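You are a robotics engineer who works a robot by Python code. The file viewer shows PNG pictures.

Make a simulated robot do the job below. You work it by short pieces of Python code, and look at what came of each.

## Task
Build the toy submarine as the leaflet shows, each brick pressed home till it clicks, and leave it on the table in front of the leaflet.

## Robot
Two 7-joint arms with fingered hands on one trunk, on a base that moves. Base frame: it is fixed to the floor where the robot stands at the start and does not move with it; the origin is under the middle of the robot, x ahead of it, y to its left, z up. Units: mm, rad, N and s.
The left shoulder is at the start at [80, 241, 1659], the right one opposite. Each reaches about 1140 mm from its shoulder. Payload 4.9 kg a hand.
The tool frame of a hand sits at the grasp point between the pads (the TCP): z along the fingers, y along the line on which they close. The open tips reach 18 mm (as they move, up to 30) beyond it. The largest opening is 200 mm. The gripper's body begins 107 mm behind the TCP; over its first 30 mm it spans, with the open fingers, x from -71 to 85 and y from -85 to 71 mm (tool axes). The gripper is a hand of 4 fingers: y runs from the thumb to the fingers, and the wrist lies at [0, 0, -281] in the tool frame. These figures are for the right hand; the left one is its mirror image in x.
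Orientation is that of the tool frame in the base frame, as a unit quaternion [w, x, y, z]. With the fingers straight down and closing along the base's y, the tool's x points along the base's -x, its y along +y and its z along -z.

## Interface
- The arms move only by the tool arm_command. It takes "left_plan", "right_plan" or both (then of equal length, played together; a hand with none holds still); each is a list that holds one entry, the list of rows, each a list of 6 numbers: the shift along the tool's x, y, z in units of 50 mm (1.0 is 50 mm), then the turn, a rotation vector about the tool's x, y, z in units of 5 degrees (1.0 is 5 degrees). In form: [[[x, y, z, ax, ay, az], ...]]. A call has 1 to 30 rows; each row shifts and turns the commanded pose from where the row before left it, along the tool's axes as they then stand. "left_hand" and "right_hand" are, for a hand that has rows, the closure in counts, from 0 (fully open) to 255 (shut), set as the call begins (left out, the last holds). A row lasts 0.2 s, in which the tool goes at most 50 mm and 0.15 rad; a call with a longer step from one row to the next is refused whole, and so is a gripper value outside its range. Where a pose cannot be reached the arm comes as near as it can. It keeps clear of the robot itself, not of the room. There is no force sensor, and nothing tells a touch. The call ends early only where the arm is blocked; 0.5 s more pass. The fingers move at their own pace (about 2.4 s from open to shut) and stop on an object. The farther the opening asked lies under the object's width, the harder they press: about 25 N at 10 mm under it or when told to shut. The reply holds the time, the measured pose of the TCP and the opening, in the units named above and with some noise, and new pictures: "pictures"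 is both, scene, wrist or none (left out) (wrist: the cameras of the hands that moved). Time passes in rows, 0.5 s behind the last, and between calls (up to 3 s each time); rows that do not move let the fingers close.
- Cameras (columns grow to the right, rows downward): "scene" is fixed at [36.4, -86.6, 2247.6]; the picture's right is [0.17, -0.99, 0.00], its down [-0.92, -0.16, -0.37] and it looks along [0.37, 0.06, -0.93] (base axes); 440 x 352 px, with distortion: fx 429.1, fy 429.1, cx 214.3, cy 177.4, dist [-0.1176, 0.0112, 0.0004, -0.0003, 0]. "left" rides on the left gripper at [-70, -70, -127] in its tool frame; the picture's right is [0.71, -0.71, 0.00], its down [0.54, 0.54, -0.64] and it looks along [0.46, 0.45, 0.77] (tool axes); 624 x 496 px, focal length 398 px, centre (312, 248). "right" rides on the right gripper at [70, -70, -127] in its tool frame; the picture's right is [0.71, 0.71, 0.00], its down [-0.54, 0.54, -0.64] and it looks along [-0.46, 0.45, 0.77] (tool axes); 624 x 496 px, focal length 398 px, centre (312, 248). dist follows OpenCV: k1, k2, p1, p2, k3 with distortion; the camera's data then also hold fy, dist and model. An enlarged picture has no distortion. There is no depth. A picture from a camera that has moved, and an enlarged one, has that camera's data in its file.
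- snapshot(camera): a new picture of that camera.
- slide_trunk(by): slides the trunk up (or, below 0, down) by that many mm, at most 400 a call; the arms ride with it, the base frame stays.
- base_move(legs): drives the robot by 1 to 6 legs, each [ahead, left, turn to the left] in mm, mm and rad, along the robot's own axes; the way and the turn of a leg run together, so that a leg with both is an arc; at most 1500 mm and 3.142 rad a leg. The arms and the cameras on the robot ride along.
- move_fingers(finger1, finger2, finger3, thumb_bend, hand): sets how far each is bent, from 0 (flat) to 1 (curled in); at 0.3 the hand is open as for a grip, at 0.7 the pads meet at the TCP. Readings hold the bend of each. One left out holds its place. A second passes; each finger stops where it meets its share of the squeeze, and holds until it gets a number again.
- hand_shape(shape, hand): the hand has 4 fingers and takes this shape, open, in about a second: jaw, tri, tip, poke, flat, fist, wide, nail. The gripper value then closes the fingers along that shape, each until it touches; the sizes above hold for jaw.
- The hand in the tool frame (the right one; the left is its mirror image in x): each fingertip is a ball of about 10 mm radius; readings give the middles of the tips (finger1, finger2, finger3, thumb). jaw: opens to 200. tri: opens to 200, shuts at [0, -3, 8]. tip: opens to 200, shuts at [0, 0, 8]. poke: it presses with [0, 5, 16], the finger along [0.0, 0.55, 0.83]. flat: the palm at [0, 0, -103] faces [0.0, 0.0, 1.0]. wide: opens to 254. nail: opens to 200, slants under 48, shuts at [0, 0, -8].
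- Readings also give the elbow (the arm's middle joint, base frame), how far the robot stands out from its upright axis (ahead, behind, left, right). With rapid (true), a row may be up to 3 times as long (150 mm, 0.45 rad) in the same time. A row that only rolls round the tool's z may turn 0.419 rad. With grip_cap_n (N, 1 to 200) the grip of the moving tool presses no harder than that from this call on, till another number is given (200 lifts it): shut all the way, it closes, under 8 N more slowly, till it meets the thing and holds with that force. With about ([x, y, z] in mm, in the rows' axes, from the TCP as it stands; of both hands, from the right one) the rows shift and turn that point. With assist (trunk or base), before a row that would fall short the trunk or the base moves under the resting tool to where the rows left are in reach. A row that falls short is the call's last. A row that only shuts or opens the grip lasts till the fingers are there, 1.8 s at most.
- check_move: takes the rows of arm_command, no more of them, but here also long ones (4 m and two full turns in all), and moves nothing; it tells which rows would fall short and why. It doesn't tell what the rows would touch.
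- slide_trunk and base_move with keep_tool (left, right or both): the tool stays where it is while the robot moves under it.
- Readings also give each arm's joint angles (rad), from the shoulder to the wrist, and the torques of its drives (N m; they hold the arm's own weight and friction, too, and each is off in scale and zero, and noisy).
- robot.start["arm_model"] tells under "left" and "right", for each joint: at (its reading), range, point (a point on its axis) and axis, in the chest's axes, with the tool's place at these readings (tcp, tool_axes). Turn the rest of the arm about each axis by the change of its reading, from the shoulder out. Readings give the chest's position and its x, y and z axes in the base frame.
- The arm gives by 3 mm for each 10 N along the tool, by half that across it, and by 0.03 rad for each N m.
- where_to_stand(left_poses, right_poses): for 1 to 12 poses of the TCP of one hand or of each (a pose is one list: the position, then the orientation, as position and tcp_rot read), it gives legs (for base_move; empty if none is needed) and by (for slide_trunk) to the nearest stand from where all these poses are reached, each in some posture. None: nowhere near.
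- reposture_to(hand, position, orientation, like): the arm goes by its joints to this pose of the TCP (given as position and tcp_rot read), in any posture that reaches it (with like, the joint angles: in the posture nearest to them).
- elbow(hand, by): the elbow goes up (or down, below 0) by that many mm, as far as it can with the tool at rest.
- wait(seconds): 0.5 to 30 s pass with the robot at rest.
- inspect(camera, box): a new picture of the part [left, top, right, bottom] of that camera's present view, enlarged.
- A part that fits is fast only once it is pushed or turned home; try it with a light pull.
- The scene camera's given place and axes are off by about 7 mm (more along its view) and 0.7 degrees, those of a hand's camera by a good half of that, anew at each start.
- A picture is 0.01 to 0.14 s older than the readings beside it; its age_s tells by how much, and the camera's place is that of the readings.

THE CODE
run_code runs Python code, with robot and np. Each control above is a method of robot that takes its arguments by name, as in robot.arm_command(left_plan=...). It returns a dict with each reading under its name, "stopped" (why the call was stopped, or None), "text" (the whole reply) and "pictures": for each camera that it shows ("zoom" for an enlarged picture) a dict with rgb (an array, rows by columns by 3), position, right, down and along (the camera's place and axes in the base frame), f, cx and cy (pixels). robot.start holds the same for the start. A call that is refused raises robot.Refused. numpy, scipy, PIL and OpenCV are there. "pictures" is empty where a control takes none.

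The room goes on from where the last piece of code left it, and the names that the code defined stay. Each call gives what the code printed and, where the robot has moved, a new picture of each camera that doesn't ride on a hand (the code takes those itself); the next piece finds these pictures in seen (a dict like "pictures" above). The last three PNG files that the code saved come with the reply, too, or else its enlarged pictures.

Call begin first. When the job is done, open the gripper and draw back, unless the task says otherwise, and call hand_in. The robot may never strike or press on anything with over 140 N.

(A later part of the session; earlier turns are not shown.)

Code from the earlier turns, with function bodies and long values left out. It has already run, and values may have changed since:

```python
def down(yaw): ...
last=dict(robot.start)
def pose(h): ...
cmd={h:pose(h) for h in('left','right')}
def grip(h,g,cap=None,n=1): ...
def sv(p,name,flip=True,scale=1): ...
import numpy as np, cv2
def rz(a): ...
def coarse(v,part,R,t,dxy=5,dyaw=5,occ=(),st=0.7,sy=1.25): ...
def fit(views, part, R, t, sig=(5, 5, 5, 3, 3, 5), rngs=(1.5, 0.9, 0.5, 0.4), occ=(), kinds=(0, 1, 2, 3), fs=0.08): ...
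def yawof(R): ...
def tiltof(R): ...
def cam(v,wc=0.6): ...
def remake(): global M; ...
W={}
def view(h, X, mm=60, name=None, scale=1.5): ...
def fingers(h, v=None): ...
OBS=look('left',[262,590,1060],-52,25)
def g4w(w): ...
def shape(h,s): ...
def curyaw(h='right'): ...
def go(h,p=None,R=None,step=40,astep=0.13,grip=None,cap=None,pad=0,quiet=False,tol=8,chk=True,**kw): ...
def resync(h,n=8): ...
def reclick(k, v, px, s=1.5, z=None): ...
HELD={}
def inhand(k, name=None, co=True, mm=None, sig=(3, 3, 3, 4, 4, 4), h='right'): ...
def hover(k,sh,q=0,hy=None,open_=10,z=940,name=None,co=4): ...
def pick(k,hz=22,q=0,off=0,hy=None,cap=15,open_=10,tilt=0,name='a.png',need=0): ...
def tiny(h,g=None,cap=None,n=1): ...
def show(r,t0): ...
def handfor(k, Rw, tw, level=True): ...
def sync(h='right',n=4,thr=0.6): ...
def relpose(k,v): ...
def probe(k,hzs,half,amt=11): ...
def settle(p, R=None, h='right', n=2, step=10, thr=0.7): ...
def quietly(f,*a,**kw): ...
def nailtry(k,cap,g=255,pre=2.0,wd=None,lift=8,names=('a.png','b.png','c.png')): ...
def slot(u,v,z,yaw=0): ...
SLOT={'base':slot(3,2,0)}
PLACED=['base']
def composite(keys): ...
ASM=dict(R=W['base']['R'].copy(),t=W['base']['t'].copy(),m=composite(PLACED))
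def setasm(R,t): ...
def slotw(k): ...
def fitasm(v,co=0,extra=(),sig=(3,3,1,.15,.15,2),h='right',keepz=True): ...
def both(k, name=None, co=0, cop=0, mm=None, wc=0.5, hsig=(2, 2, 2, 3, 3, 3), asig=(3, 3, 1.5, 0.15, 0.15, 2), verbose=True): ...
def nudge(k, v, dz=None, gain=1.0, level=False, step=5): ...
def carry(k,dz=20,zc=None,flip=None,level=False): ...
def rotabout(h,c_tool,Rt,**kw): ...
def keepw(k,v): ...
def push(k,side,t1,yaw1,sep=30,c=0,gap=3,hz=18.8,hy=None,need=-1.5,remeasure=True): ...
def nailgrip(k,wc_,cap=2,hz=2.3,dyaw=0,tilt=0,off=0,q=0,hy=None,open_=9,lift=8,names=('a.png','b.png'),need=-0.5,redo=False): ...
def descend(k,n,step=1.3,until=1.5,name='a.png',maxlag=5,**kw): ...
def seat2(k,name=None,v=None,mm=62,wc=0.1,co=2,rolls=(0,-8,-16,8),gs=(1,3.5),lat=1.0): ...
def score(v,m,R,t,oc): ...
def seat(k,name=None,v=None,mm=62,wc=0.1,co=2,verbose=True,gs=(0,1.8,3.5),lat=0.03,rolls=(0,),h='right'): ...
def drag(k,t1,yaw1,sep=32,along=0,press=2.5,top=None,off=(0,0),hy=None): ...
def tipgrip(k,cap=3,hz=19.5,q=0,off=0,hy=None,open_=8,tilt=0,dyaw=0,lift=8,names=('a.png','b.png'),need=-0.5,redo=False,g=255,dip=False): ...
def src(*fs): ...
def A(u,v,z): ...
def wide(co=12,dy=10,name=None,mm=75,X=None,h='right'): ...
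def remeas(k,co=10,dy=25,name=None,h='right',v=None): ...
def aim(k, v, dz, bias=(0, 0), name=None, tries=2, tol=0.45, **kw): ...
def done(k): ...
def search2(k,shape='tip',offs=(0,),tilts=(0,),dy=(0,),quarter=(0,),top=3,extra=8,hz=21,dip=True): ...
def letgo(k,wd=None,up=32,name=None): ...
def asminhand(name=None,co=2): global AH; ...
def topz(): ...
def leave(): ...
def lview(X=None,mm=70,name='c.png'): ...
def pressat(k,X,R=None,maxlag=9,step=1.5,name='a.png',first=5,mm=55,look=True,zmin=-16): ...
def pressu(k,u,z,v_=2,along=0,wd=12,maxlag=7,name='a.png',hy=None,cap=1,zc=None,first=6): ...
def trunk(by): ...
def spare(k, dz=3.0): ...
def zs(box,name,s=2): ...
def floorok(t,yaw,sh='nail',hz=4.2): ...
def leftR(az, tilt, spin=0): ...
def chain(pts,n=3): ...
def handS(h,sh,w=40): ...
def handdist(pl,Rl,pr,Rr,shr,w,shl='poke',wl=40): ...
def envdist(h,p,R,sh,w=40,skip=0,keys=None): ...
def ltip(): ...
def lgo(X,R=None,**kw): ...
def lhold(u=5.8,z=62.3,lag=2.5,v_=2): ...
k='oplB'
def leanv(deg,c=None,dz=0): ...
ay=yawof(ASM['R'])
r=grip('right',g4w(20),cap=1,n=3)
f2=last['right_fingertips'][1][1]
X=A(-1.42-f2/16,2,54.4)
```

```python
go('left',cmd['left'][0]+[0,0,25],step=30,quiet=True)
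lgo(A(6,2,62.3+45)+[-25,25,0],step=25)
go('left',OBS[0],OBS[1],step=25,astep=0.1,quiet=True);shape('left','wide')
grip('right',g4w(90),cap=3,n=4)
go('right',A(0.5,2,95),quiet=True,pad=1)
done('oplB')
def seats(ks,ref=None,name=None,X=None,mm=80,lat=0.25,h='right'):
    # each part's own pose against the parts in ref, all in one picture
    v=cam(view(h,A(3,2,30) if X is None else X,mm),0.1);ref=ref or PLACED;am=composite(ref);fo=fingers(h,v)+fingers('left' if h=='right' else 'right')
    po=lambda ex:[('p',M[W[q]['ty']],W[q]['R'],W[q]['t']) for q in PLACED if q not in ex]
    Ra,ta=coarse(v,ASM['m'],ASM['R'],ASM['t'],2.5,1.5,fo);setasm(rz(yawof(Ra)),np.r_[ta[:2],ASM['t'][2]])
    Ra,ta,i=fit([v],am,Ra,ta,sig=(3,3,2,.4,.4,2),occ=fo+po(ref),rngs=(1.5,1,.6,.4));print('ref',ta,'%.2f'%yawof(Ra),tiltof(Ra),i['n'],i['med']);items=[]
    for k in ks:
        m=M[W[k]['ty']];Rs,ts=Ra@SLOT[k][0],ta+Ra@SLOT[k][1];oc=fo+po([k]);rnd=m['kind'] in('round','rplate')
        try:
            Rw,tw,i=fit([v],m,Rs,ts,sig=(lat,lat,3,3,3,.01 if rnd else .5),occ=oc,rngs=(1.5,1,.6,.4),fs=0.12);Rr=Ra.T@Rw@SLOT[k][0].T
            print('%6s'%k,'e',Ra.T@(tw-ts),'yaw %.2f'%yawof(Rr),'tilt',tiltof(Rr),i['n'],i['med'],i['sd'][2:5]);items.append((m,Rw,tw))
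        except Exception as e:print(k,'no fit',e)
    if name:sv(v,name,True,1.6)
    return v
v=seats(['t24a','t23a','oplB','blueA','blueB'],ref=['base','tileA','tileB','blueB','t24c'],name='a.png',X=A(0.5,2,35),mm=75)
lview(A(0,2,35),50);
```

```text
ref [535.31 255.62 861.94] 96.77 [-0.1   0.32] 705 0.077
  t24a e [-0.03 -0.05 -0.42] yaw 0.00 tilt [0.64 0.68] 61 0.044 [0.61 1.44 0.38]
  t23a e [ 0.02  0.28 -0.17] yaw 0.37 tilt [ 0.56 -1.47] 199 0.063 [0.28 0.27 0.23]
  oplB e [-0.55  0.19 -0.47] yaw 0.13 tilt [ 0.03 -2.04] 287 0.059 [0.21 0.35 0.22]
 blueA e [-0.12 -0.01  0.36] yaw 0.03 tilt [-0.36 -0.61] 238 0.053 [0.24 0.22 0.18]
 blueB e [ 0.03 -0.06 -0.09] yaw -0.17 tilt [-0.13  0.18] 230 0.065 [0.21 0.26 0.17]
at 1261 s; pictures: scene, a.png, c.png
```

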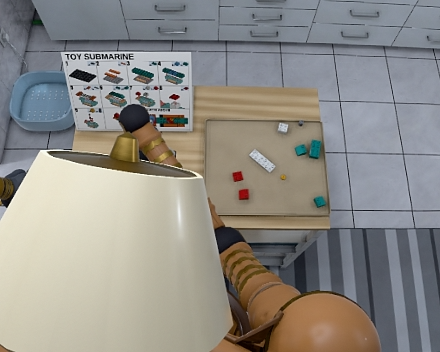

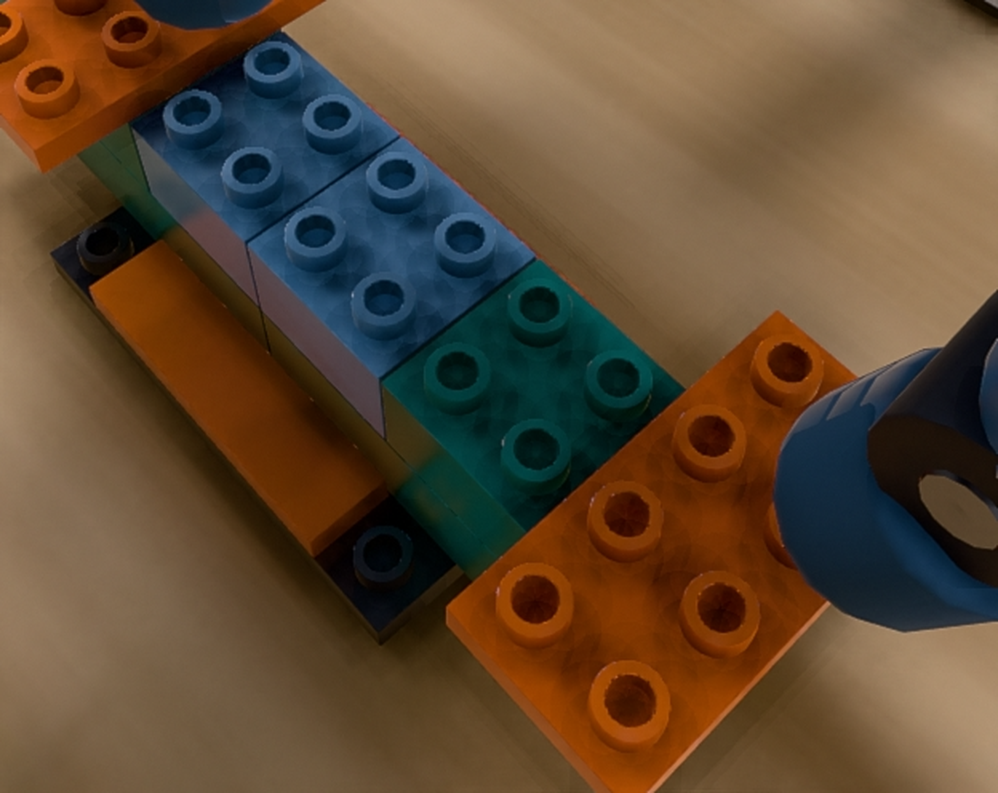

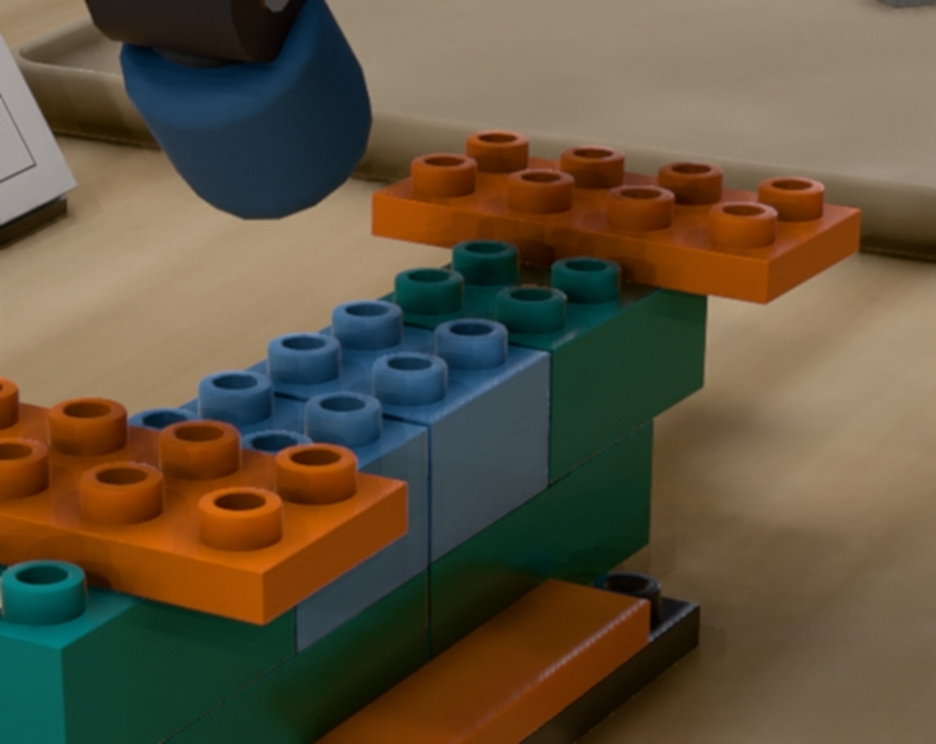

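```python
pressu('t23a',1.5,44.8+3.2,along=0,wd=12,first=4,maxlag=11)
grip('right',g4w(90),cap=3,n=4);go('right',A(0.5,2,95),quiet=True,pad=1);wide(co=8,dy=5,X=A(1.5,2,35))
v=seats(['t23a','oplB','blueA','blueB'],ref=['base','tileA','tileB','blueB','t24c'],name='b.png',X=A(0.5,2,35),mm=75)
lview(A(0,2,35),50);
```

```text
w 11.0
press 2.5/2.6 1.0/2.6 -0.5/2.1 -2.0/2.3 -3.5/2.1 -5.0/2.1 -6.5/1.9 -8.0/0.4 -9.5/0.3 -11.0/0.4 torques 18.47 3.73
  t 1271.1 w 11.7 f2 (15.0 7.4) th (-15.2 8.6) f1 (146 -13) z 927.5
  t 1271.8 w 11.5 f2 (19.4 9.7) th (-18.0 9.0) f1 (146 -13) z 950.2
asm [535.05 254.43 861.78] 96.65 [-0.13  0.39] 1721 0.089 sc 0.93
ref [534.96 255.12 861.53] 96.62 [-0.09  0.37] 709 0.07
  t23a e [0.04 0.19 0.01] yaw 0.24 tilt [ 0.65 -0.06] 199 0.059 [0.29 0.27 0.24]
  oplB e [-0.1   0.15  0.43] yaw 0.05 tilt [ 0.41 -0.38] 276 0.059 [0.21 0.33 0.22]
 blueA e [-0.14 -0.03  0.28] yaw -0.07 tilt [-0.14  0.16] 239 0.067 [0.24 0.23 0.18]
 blueB e [-0.01 -0.08 -0.09] yaw -0.17 tilt [-0.15  0.31] 225 0.059 [0.21 0.25 0.17]
at 1276 s; pictures: scene, a.png, b.png, c.png
```

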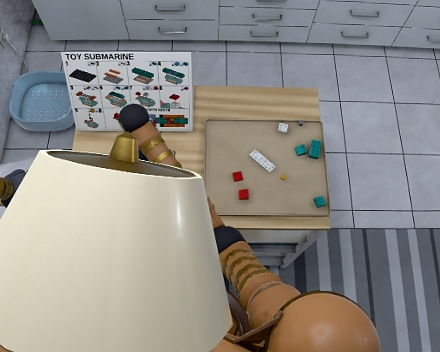

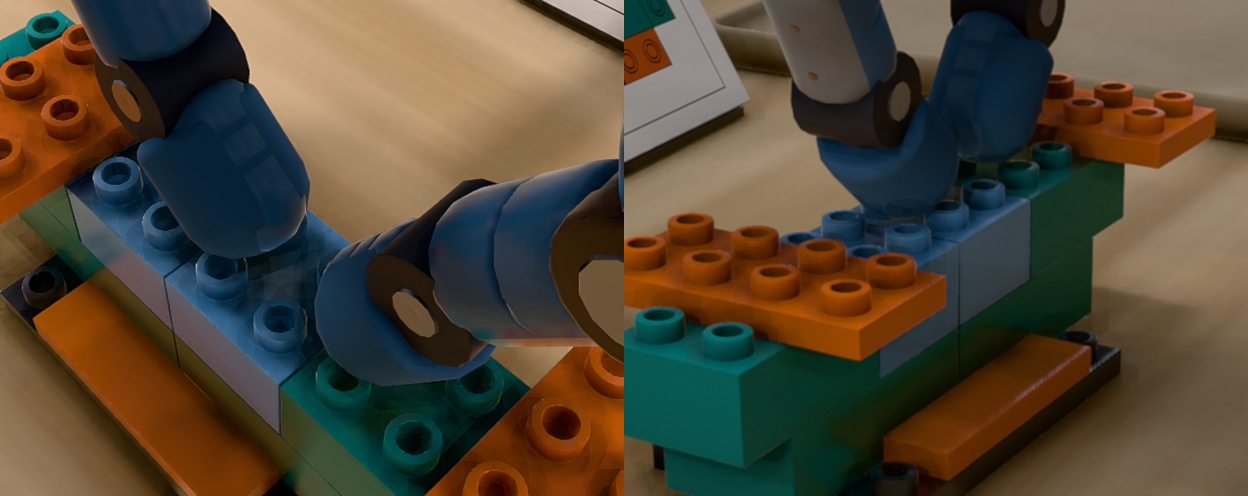

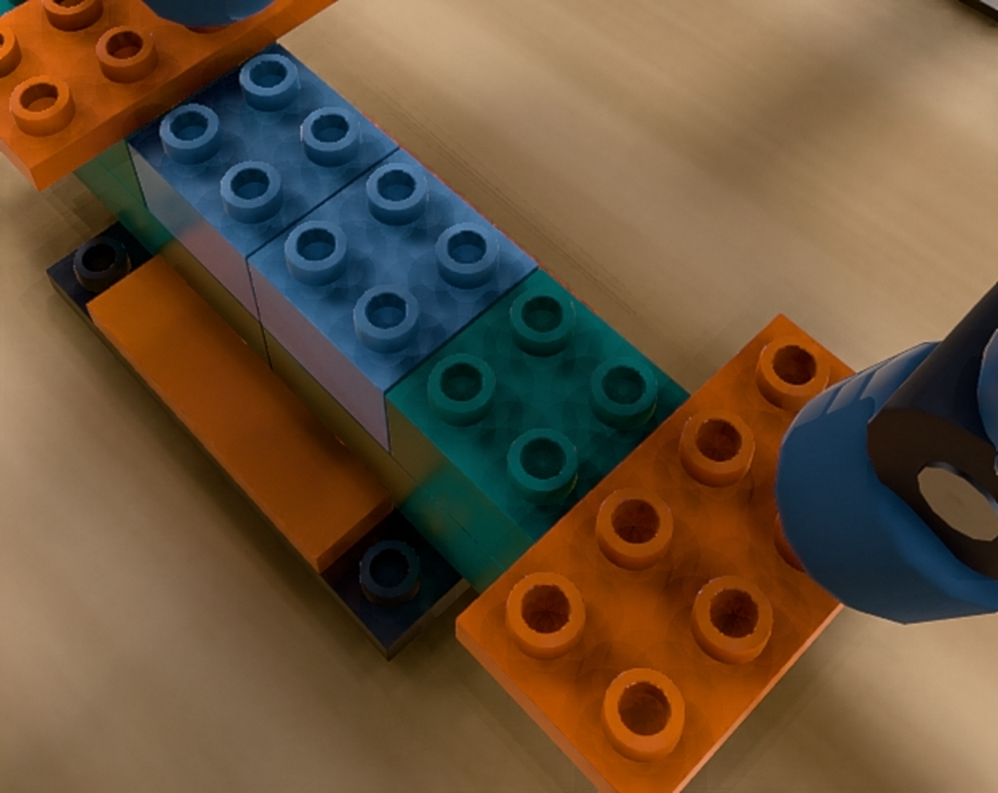

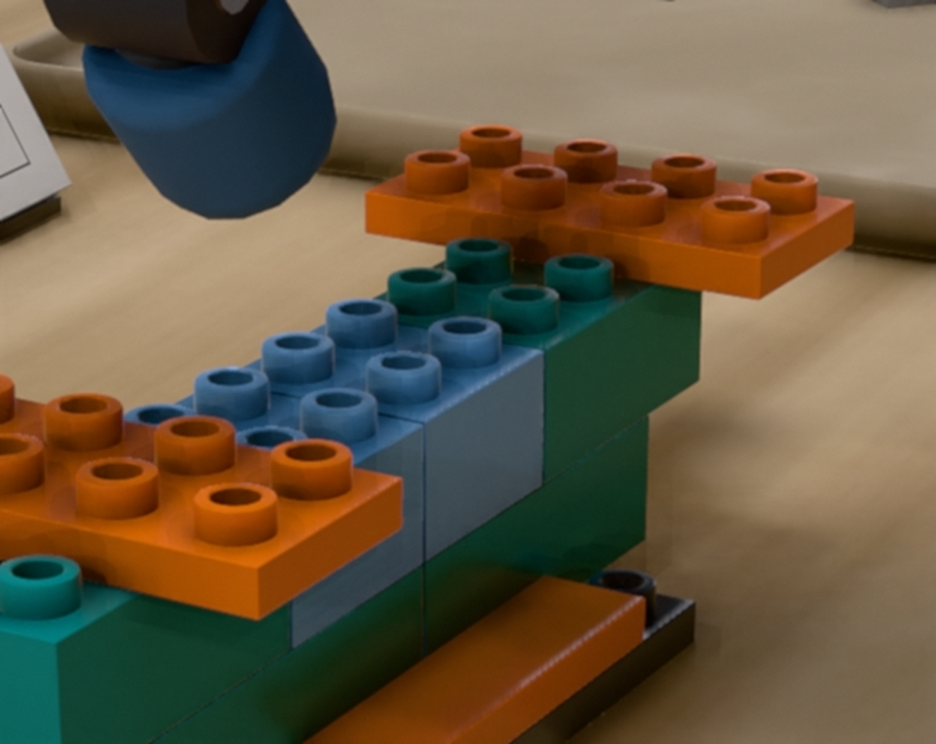

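```python
leave()
nailgrip('wpl',21,cap=3,hz=4.2,open_=8,need=2)
```

```text
wpl [ 650.54 -157.67  866.66] yaw -121.83 tilt [-0.04 -0.04] 438 0.046 [0.04 0.07 0.15]
  clear: [('yel', 24.4, (-132, 0)), ('redpl', 25.3, (0, -65)), ('slR', 46.1, (0, -76)), ('rim1', 46.2, (143, 0))]
hand to part [ 0.49 -0.11 14.58]
before [-0.22 -0.01  4.61]
  t 0.0 w 40.4 f2 (29.7 -8.1) th (-30.3 -7.9) f1 (146 -13) z 870.7
  t 1.5 w 25.0 f2 (22.0 -8.1) th (-22.2 -7.8) f1 (134 -3) z 870.8
  t 2.2 w 25.0 f2 (22.0 -8.1) th (-22.2 -7.8) f1 (132 -2) z 870.9
  t 2.9 w 25.0 f2 (22.0 -8.1) th (-22.2 -7.8) f1 (132 -2) z 871.0
closed [-0.2  -0.33  4.64] [-0.33 -0.74]
  t 3.8 w 25.0 f2 (22.0 -8.1) th (-22.2 -7.8) f1 (132 -2) z 878.8
in hand wpl [-0.14 -0.38  4.56] rel yaw 0.03 tilt(world) [-0.13 -0.74] z 874.6 {'n': 480, 'med': 0.054, 'sd': array([0.04, 0.11, 0.14, 0.16, 0.16, 0.07])}
  t 5.8 w 25.0 f2 (22.0 -8.1) th (-22.2 -7.8) f1 (132 -2) z 878.6
in hand wpl [-0.14 -0.38  4.56] rel yaw 0.03 tilt(world) [-0.13 -0.73] z 874.5 {'n': 481, 'med': 0.054, 'sd': array([0.04, 0.11, 0.14, 0.16, 0.16, 0.07])}
at 1293 s; pictures: scene, a.png, b.png
```

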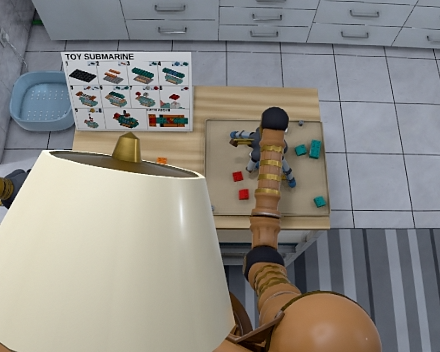

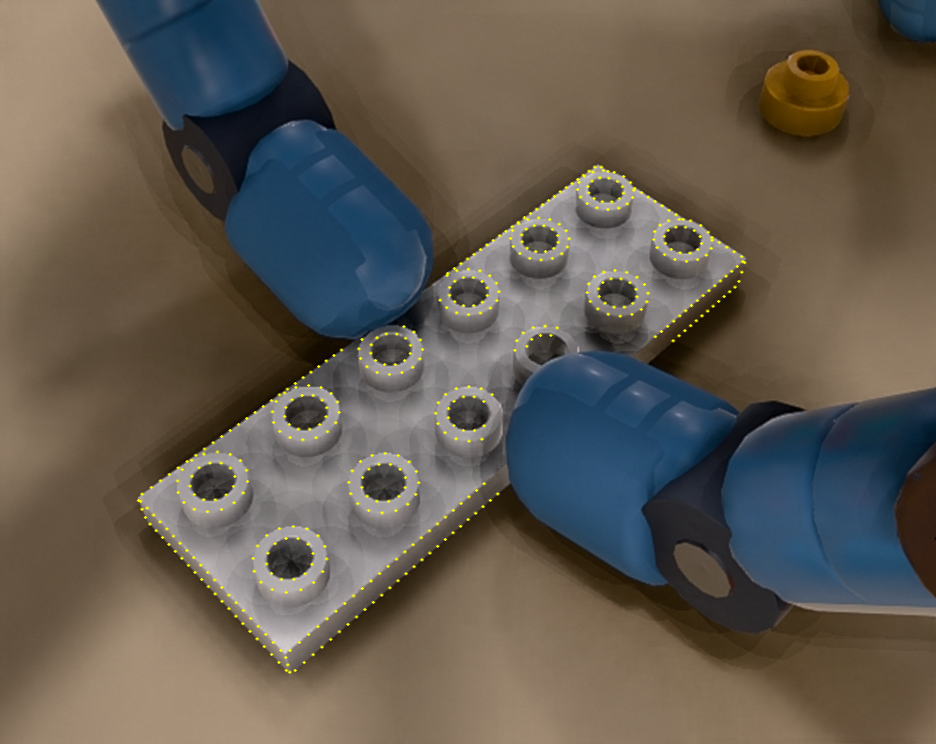

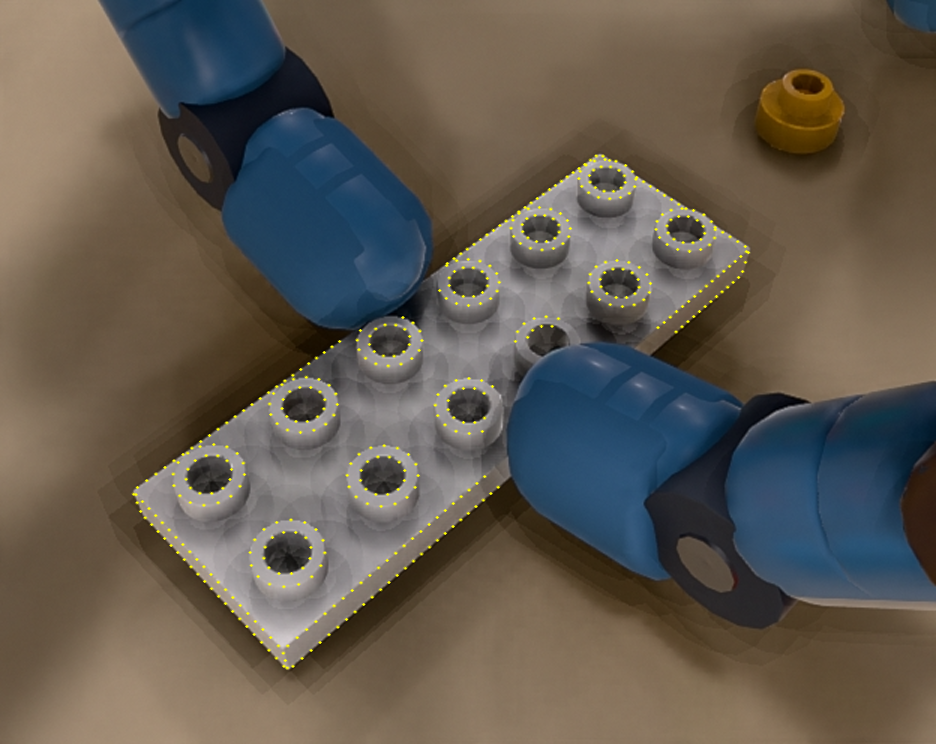

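```python
k='wpl';SLOT[k]=slot(2,2,44.8)
carry(k,dz=22,zc=945);print(last['right_width'],last['right_joint angles']);spare(k)
v=both(k,co=4,cop=2,mm=85)
nudge(k,v,dz=12,level=True);v=both(k,co=2,cop=1.5,mm=85,wc=0.2)
v=aim(k,v,8.5,(0.1,0),'a.png',tries=3,tol=0.35,mm=85)
lview(A(2,2,45),65);
```

```text
clear: [('rim0', 74.1, (-143, 0)), ('leaflet', 102.2, (0, 77)), ('grayB', 138.4, (-143, 0)), ('rim3', 155.1, (-143, 0))]
24.6 [-0.747, 0.529, -0.058, 1.213, 0.049, -1.749, 0.7]
spare [(25.5, 't23b'), (41.5, 'oplB')] [131.5, -0.1, -2.1] [-132.3, 0.1, -3.1]
z 932.5/932.3 e [ 0.34  0.62 22.41] yaw -0.68 tilt [-0.95 -0.23] | hand [-0.13 -0.43  4.62] 491 0.075 | asm [535.25 255.03 860.84] 96.76 [-0.05  0.35] 952 0.095
z 922.0/924.0 e [ 0.45 -0.63 12.52] yaw 0.38 tilt [-0.41 -0.15] | hand [-0.05 -0.49  4.5 ] 490 0.072 | asm [535.81 254.61 861.64] 96.66 [-0.02  0.35] 978 0.095
z 918.0/919.0 e [-0.    0.13  7.86] yaw -0.06 tilt [-0.13 -0.05] | hand [-0.   -0.52  4.5 ] 490 0.078 | asm [534.95 254.83 862.02] 96.69 [-0.01  0.31] 980 0.089
at 1301 s; pictures: scene, a.png, c.png
```

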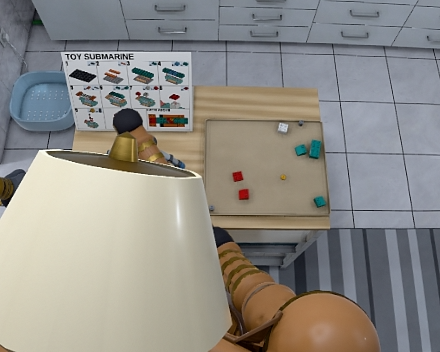

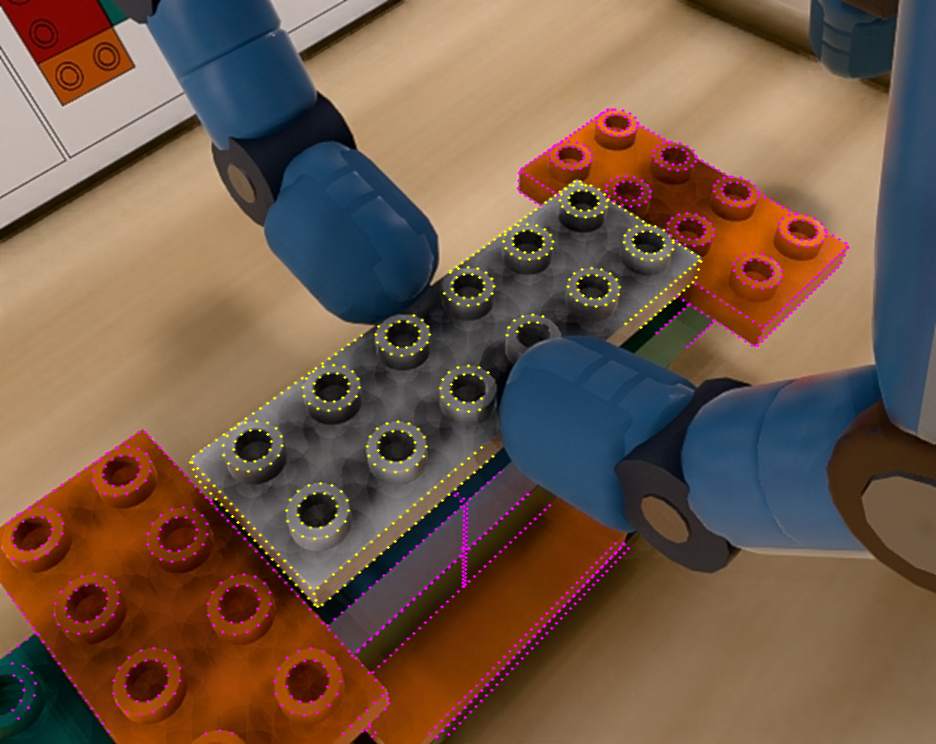

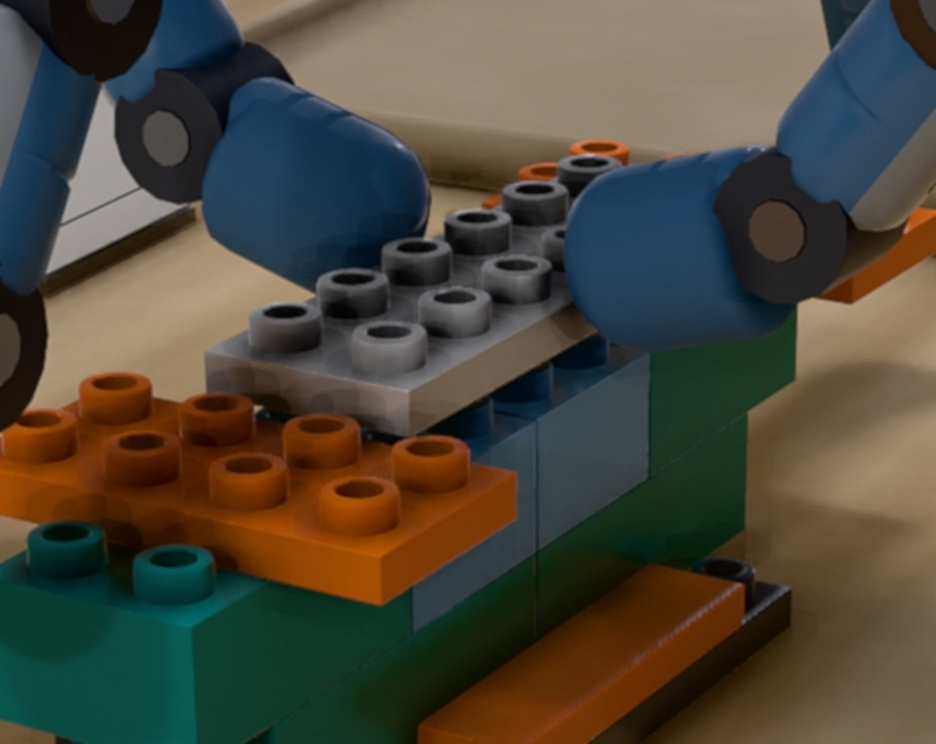

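```python
cmd['right']=(cmd['right'][0]+[0,0,0.9],cmd['right'][1])
for i in range(7):
    go('right',cmd['right'][0]-[0,0,1.2],quiet=True,pad=1);v=both(k,'a.png',wc=0.1,cop=1.4,co=1.5,mm=85);lag=pose('right')[0][2]-cmd['right'][0][2]
    if abs(v['tl'][1])>1.2 or lag>2.8 or v['e'][2]<2.8:break
lview(A(2,2,45),65);
```

```text
z 917.7/917.9 e [0.28 0.13 6.91] yaw -0.07 tilt [-0.12  0.01] | hand [-0.04 -0.51  4.49] 490 0.075 | asm [535.45 255.14 861.86] 96.64 [0.   0.27] 992 0.082
z 916.5/916.9 e [-0.11  0.81  6.03] yaw -0.07 tilt [-0.17 -0.03] | hand [-0.01 -0.51  4.51] 491 0.071 | asm [535.97 254.88 861.3 ] 96.70 [-0.05  0.29] 987 0.091
z 915.3/915.7 e [-0.01  0.31  4.83] yaw -0.06 tilt [-0.19 -0.06] | hand [-0.05 -0.48  4.54] 494 0.074 | asm [536.04 255.58 861.49] 96.66 [-0.02  0.28] 975 0.084
z 914.1/915.3 e [0.25 0.22 4.26] yaw 0.16 tilt [-3.15 -0.22] | hand [-0.06 -1.09  4.78] 490 0.065 | asm [535.56 255.36 861.33] 96.51 [-0.03  0.27] 980 0.083
z 912.9/914.9 e [0.18 0.18 3.87] yaw 0.11 tilt [-1.82 -0.1 ] | hand [-0.29 -1.1   4.24] 493 0.064 | asm [535.03 254.7  861.41] 96.50 [-0.01  0.29] 979 0.079
z 911.7/914.6 e [0.21 0.19 3.84] yaw 0.12 tilt [-1.62 -0.18] | hand [-0.26 -0.97  3.9 ] 499 0.069 | asm [535.04 254.69 861.39] 96.49 [-0.03  0.3 ] 978 0.085
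at 1305 s; pictures: scene, a.png, c.png
```

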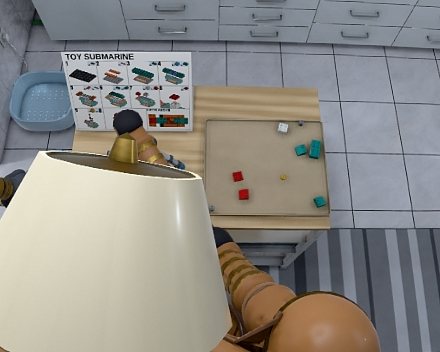

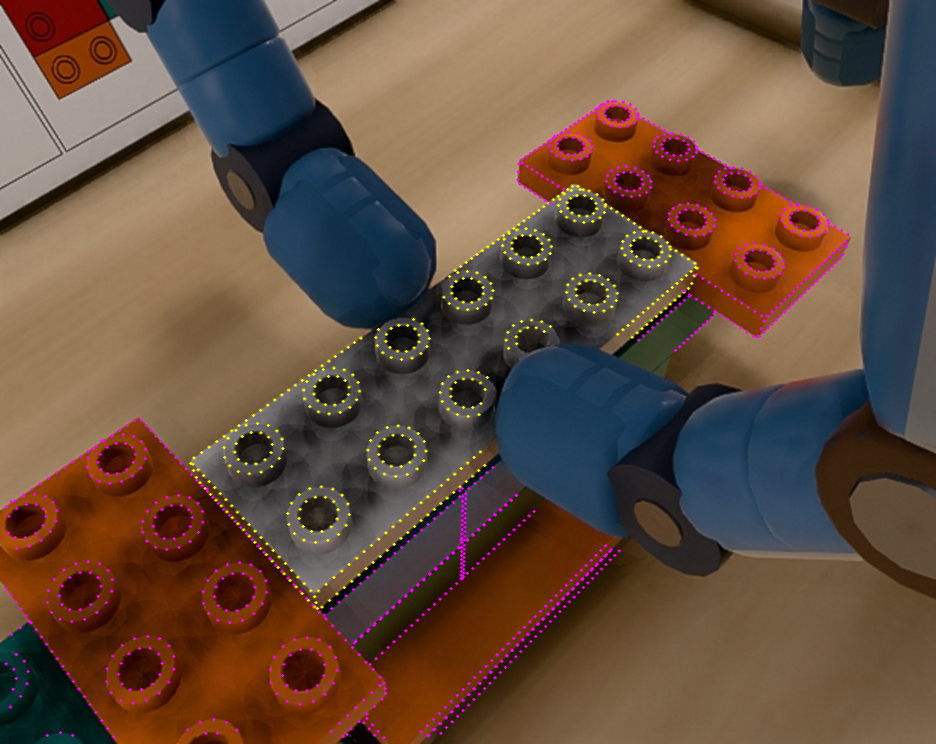

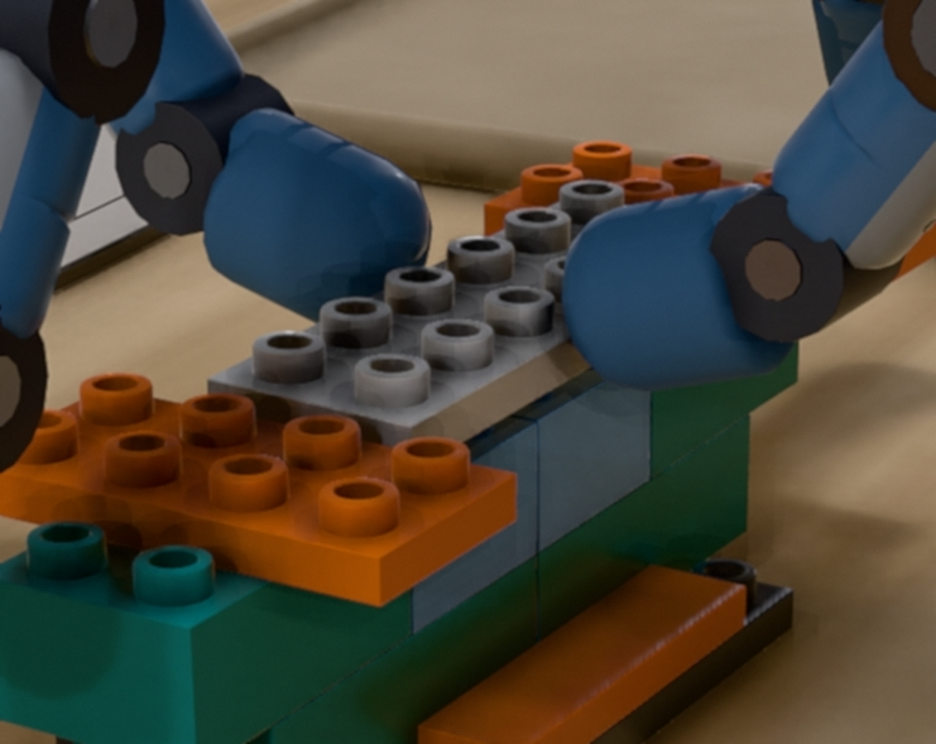

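```python
go('right',cmd['right'][0]+[0,0,2.0],quiet=True,pad=1)
r=grip('right',g4w(43),cap=3,n=6);show(r,0)
go('right',cmd['right'][0]+[0,0,6],step=3,quiet=True,pad=1);v=seat(k,'b.png',lat=0.5,mm=80,gs=(3.5,))
if abs(v['e'][:2]).max()<0.6 and v['e'][2]<4.3 and abs(v['tl']).max()<2.5:
    pressat.__defaults__=(None,9,1.5,'a.png',5,55,True,-20)
    pressu(k,2,51.2+3.2,along=0,wd=28,first=7,maxlag=15)
    done(k);wide(co=8,dy=6,X=A(2,2,40));v=seat(k,'b.png',mm=80);lview(A(2,2,45),65)
```

```text
t 1307.5 w 42.8 f2 (30.2 -7.7) th (-32.4 -8.5) f1 (144 -11) z 914.2
wpl z 919.7/919.8 e [0.17 0.12 3.77] yaw 0.07 tilt [-1.62 -0.02] 537 0.065 sc 0.96 | asm [535.24 253.8  861.29] 96.51 [-0.02  0.3 ] 952 0.086
w 28.3
press 5.5/5.3 4.0/4.7 2.5/4.0 1.0/4.1 -0.5/3.8 -2.0/4.1 -3.5/4.2 -5.0/3.8 -6.5/2.1 -8.0/2.0 -9.5/0.1 -11.0/-0.1 -12.5/-0.4 -14.0/-1.2 -15.5/-1.7 -17.0/-1.0 torques 15.85 1.5
  t 1325.7 w 32.3 f2 (18.9 6.7) th (-22.4 4.7) f1 (141 -9) z 932.5
  t 1326.4 w 30.2 f2 (22.4 8.6) th (-24.7 8.0) f1 (141 -9) z 955.2
asm [535.22 255.63 860.95] 96.52 [-0.07  0.35] 1516 0.099 sc 0.88
wpl z 955.5/955.1 e [0.01 0.02 2.01] yaw 0.02 tilt [-0.67 -2.27] 515 0.065 sc 0.96 | asm [535.5  255.6  860.69] 96.52 [-0.03  0.34] 1128 0.09
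at 1328 s; pictures: scene, a.png, b.png, c.png
```

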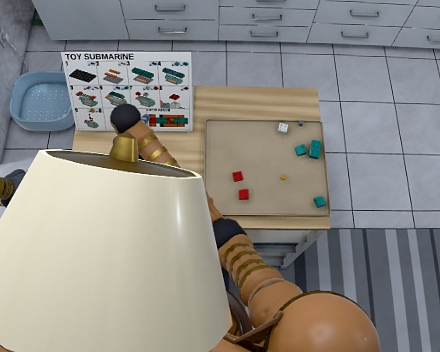

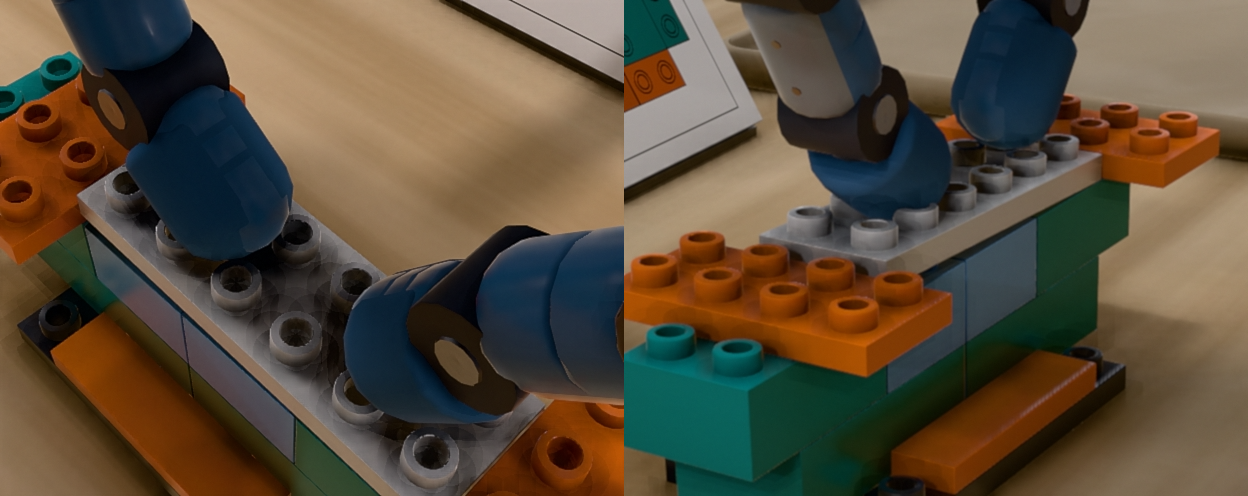

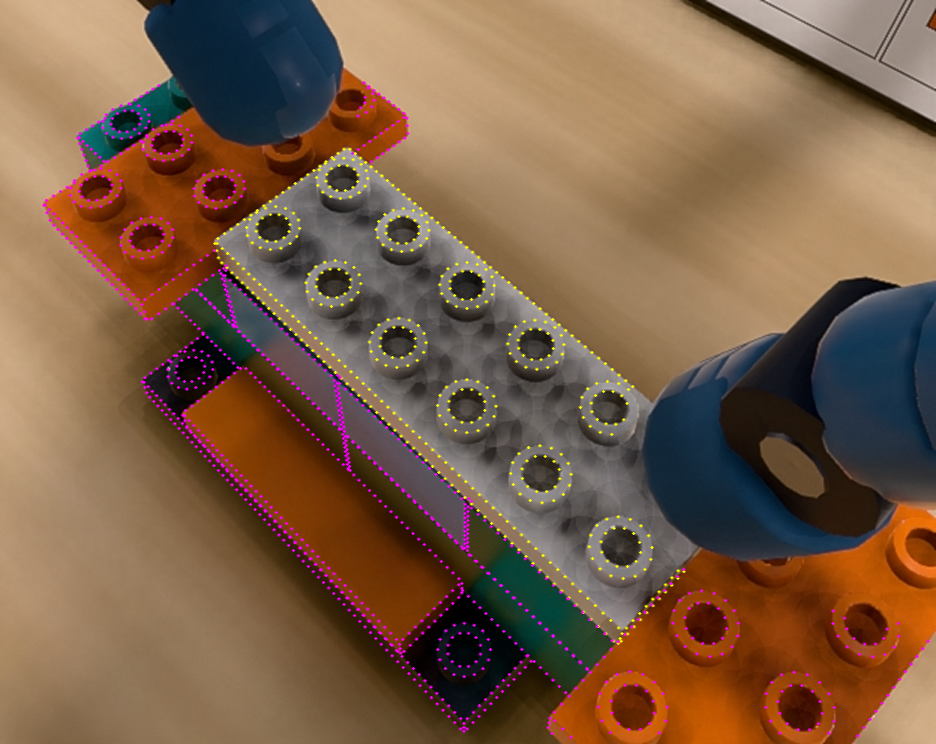

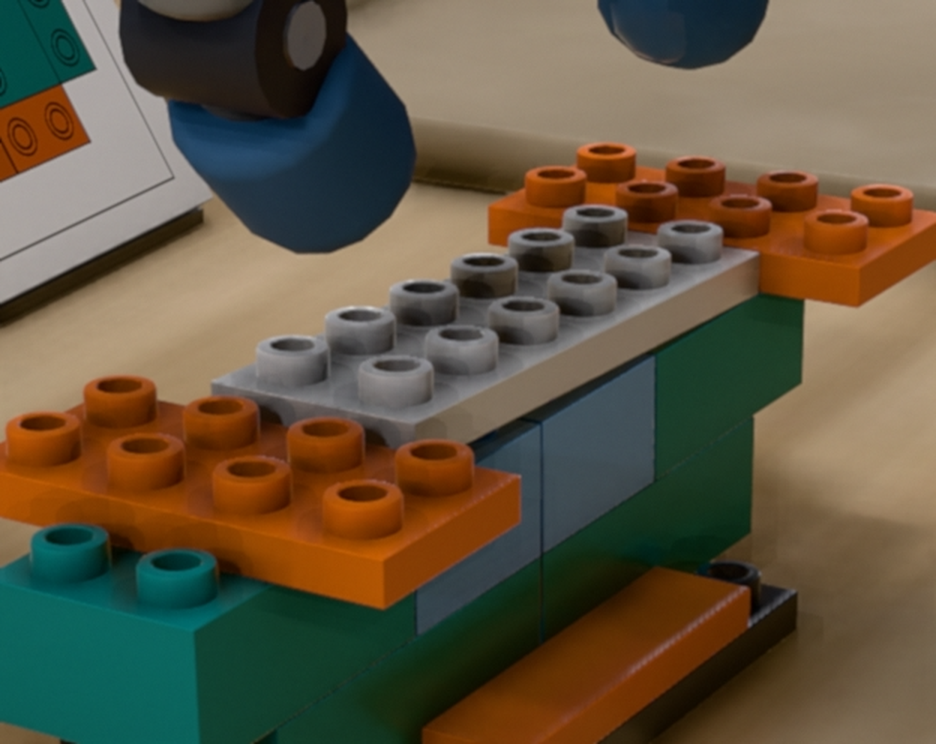

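```python
pressu(k,4,51.2+3.2,along=45,wd=7,first=7,maxlag=12)
wide(co=8,dy=6,X=A(2,2,40));v=seat(k,'b.png',mm=80);lview(A(2,2,45),65);
```

```text
w 7.6
press 5.5/6.5 4.0/5.8 2.5/4.5 1.0/4.1 -0.5/2.7 -2.0/2.9 -3.5/2.8 -5.0/2.1 -6.5/2.3 -8.0/1.0 -9.5/1.1 -11.0/1.0 -12.5/1.0 torques 17.8 1.99
  t 1341.3 w 7.4 f2 (12.8 8.3) th (-12.3 8.4) f1 (146 -13) z 934.5
  t 1342.0 w 7.5 f2 (17.8 9.4) th (-15.8 8.2) f1 (146 -13) z 956.4
asm [535.7  255.62 860.81] 96.55 [-0.31  0.15] 1070 0.103 sc 0.98
wpl z 955.5/956.8 e [-0.01 -0.    0.45] yaw 0.03 tilt [0.07 0.49] 487 0.086 sc 0.99 | asm [535.96 255.02 861.59] 96.49 [-0.05  0.14] 773 0.111
at 1344 s; pictures: scene, a.png, b.png, c.png
```

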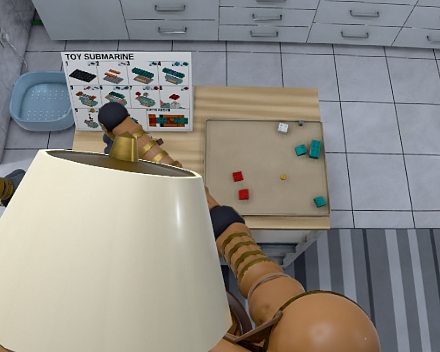

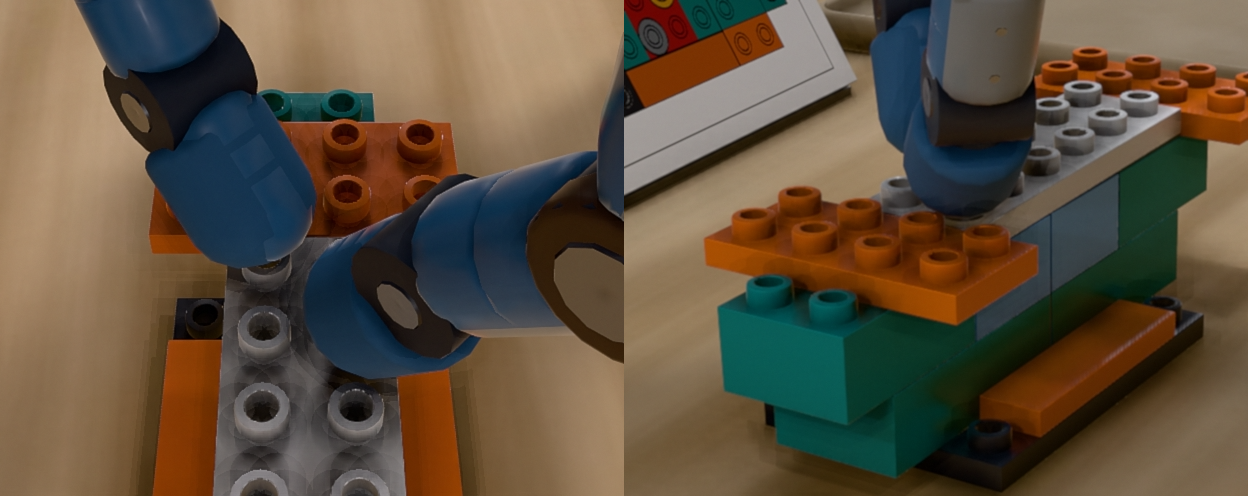

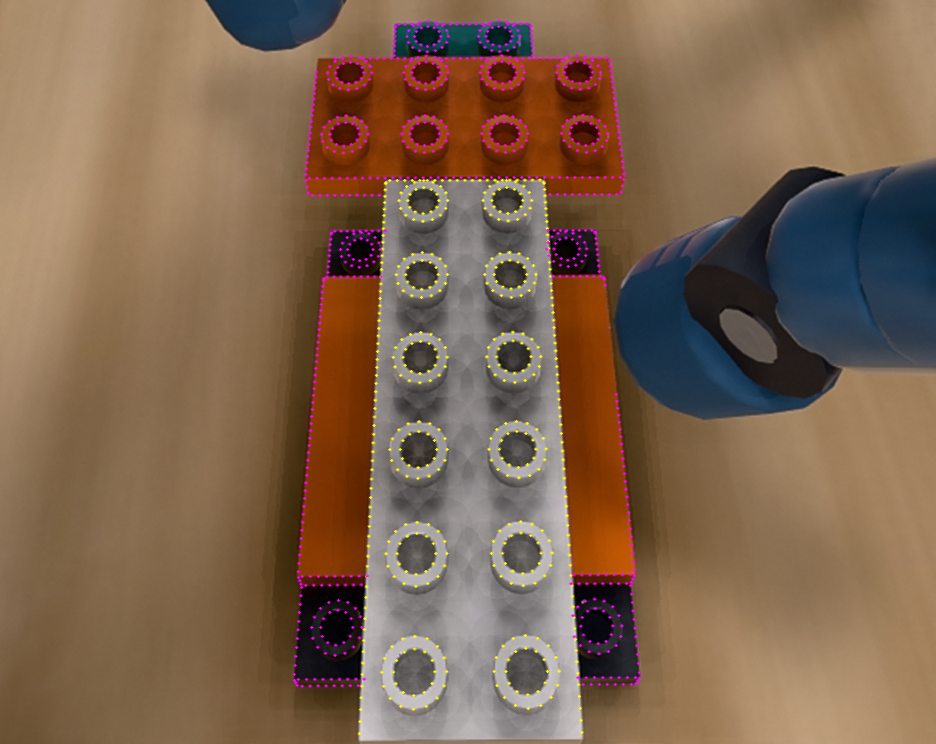

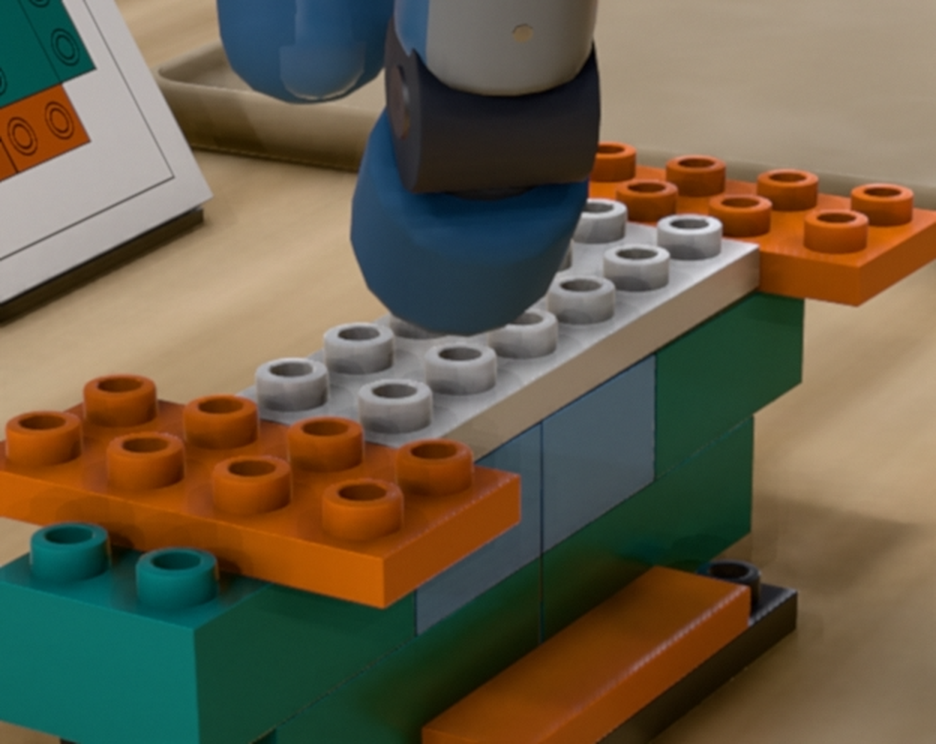

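```python
pressu(k,1,51.2+3.2,along=45,wd=7,first=4,maxlag=12)
v=seat(k,mm=80,co=4)
pressu(k,2,51.2+3.2,along=45,wd=7,first=4,maxlag=13)
go('right',A(2,2,100),down(yawof(ASM['R'])-90),quiet=True,pad=1);grip('right',g4w(100),n=3)
wide(co=6,dy=4,X=A(2,2,40));v=seat(k,'b.png',mm=80);lview(A(2,2,45),65);
```

```text
w 9.5
press 2.5/4.3 1.0/1.5 -0.5/1.6 -2.0/1.3 -3.5/1.2 -5.0/1.1 -6.5/0.9 -8.0/0.9 -9.5/-1.4 -11.0/-1.7 -12.5/-1.0 -14.0/-1.2 torques 16.76 3.84
  t 1354.6 w 10.3 f2 (11.4 6.3) th (-8.2 5.5) f1 (140 -8) z 932.3
  t 1355.3 w 9.4 f2 (12.9 6.8) th (-12.4 8.0) f1 (140 -8) z 956.5
wpl z 955.5/956.3 e [-0.01 -0.    0.22] yaw 0.01 tilt [ 0.4  -0.03] 501 0.092 sc 0.98 | asm [535.37 255.94 860.61] 96.54 [0.02 0.18] 804 0.103
w 6.9
press 2.5/4.1 1.0/2.2 -0.5/1.4 -2.0/1.1 -3.5/0.9 -5.0/0.9 -6.5/0.8 -8.0/1.1 -9.5/1.1 -11.0/0.9 -12.5/0.8 torques 17.5 2.42
  t 1367.5 w 7.6 f2 (12.8 8.1) th (-12.6 7.7) f1 (143 -10) z 934.3
  t 1368.2 w 7.1 f2 (17.6 9.7) th (-15.1 9.1) f1 (143 -10) z 955.8
asm [534.98 255.69 861.24] 96.43 [-0.11  0.32] 1726 0.089 sc 0.93
wpl z 961.1/961.1 e [-0.01 -0.01  0.14] yaw -0.01 tilt [-0.37 -0.01] 564 0.07 sc 0.96 | asm [535.06 255.82 861.45] 96.48 [-0.04  0.36] 1221 0.085
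at 1373 s; pictures: scene, a.png, b.png, c.png
```

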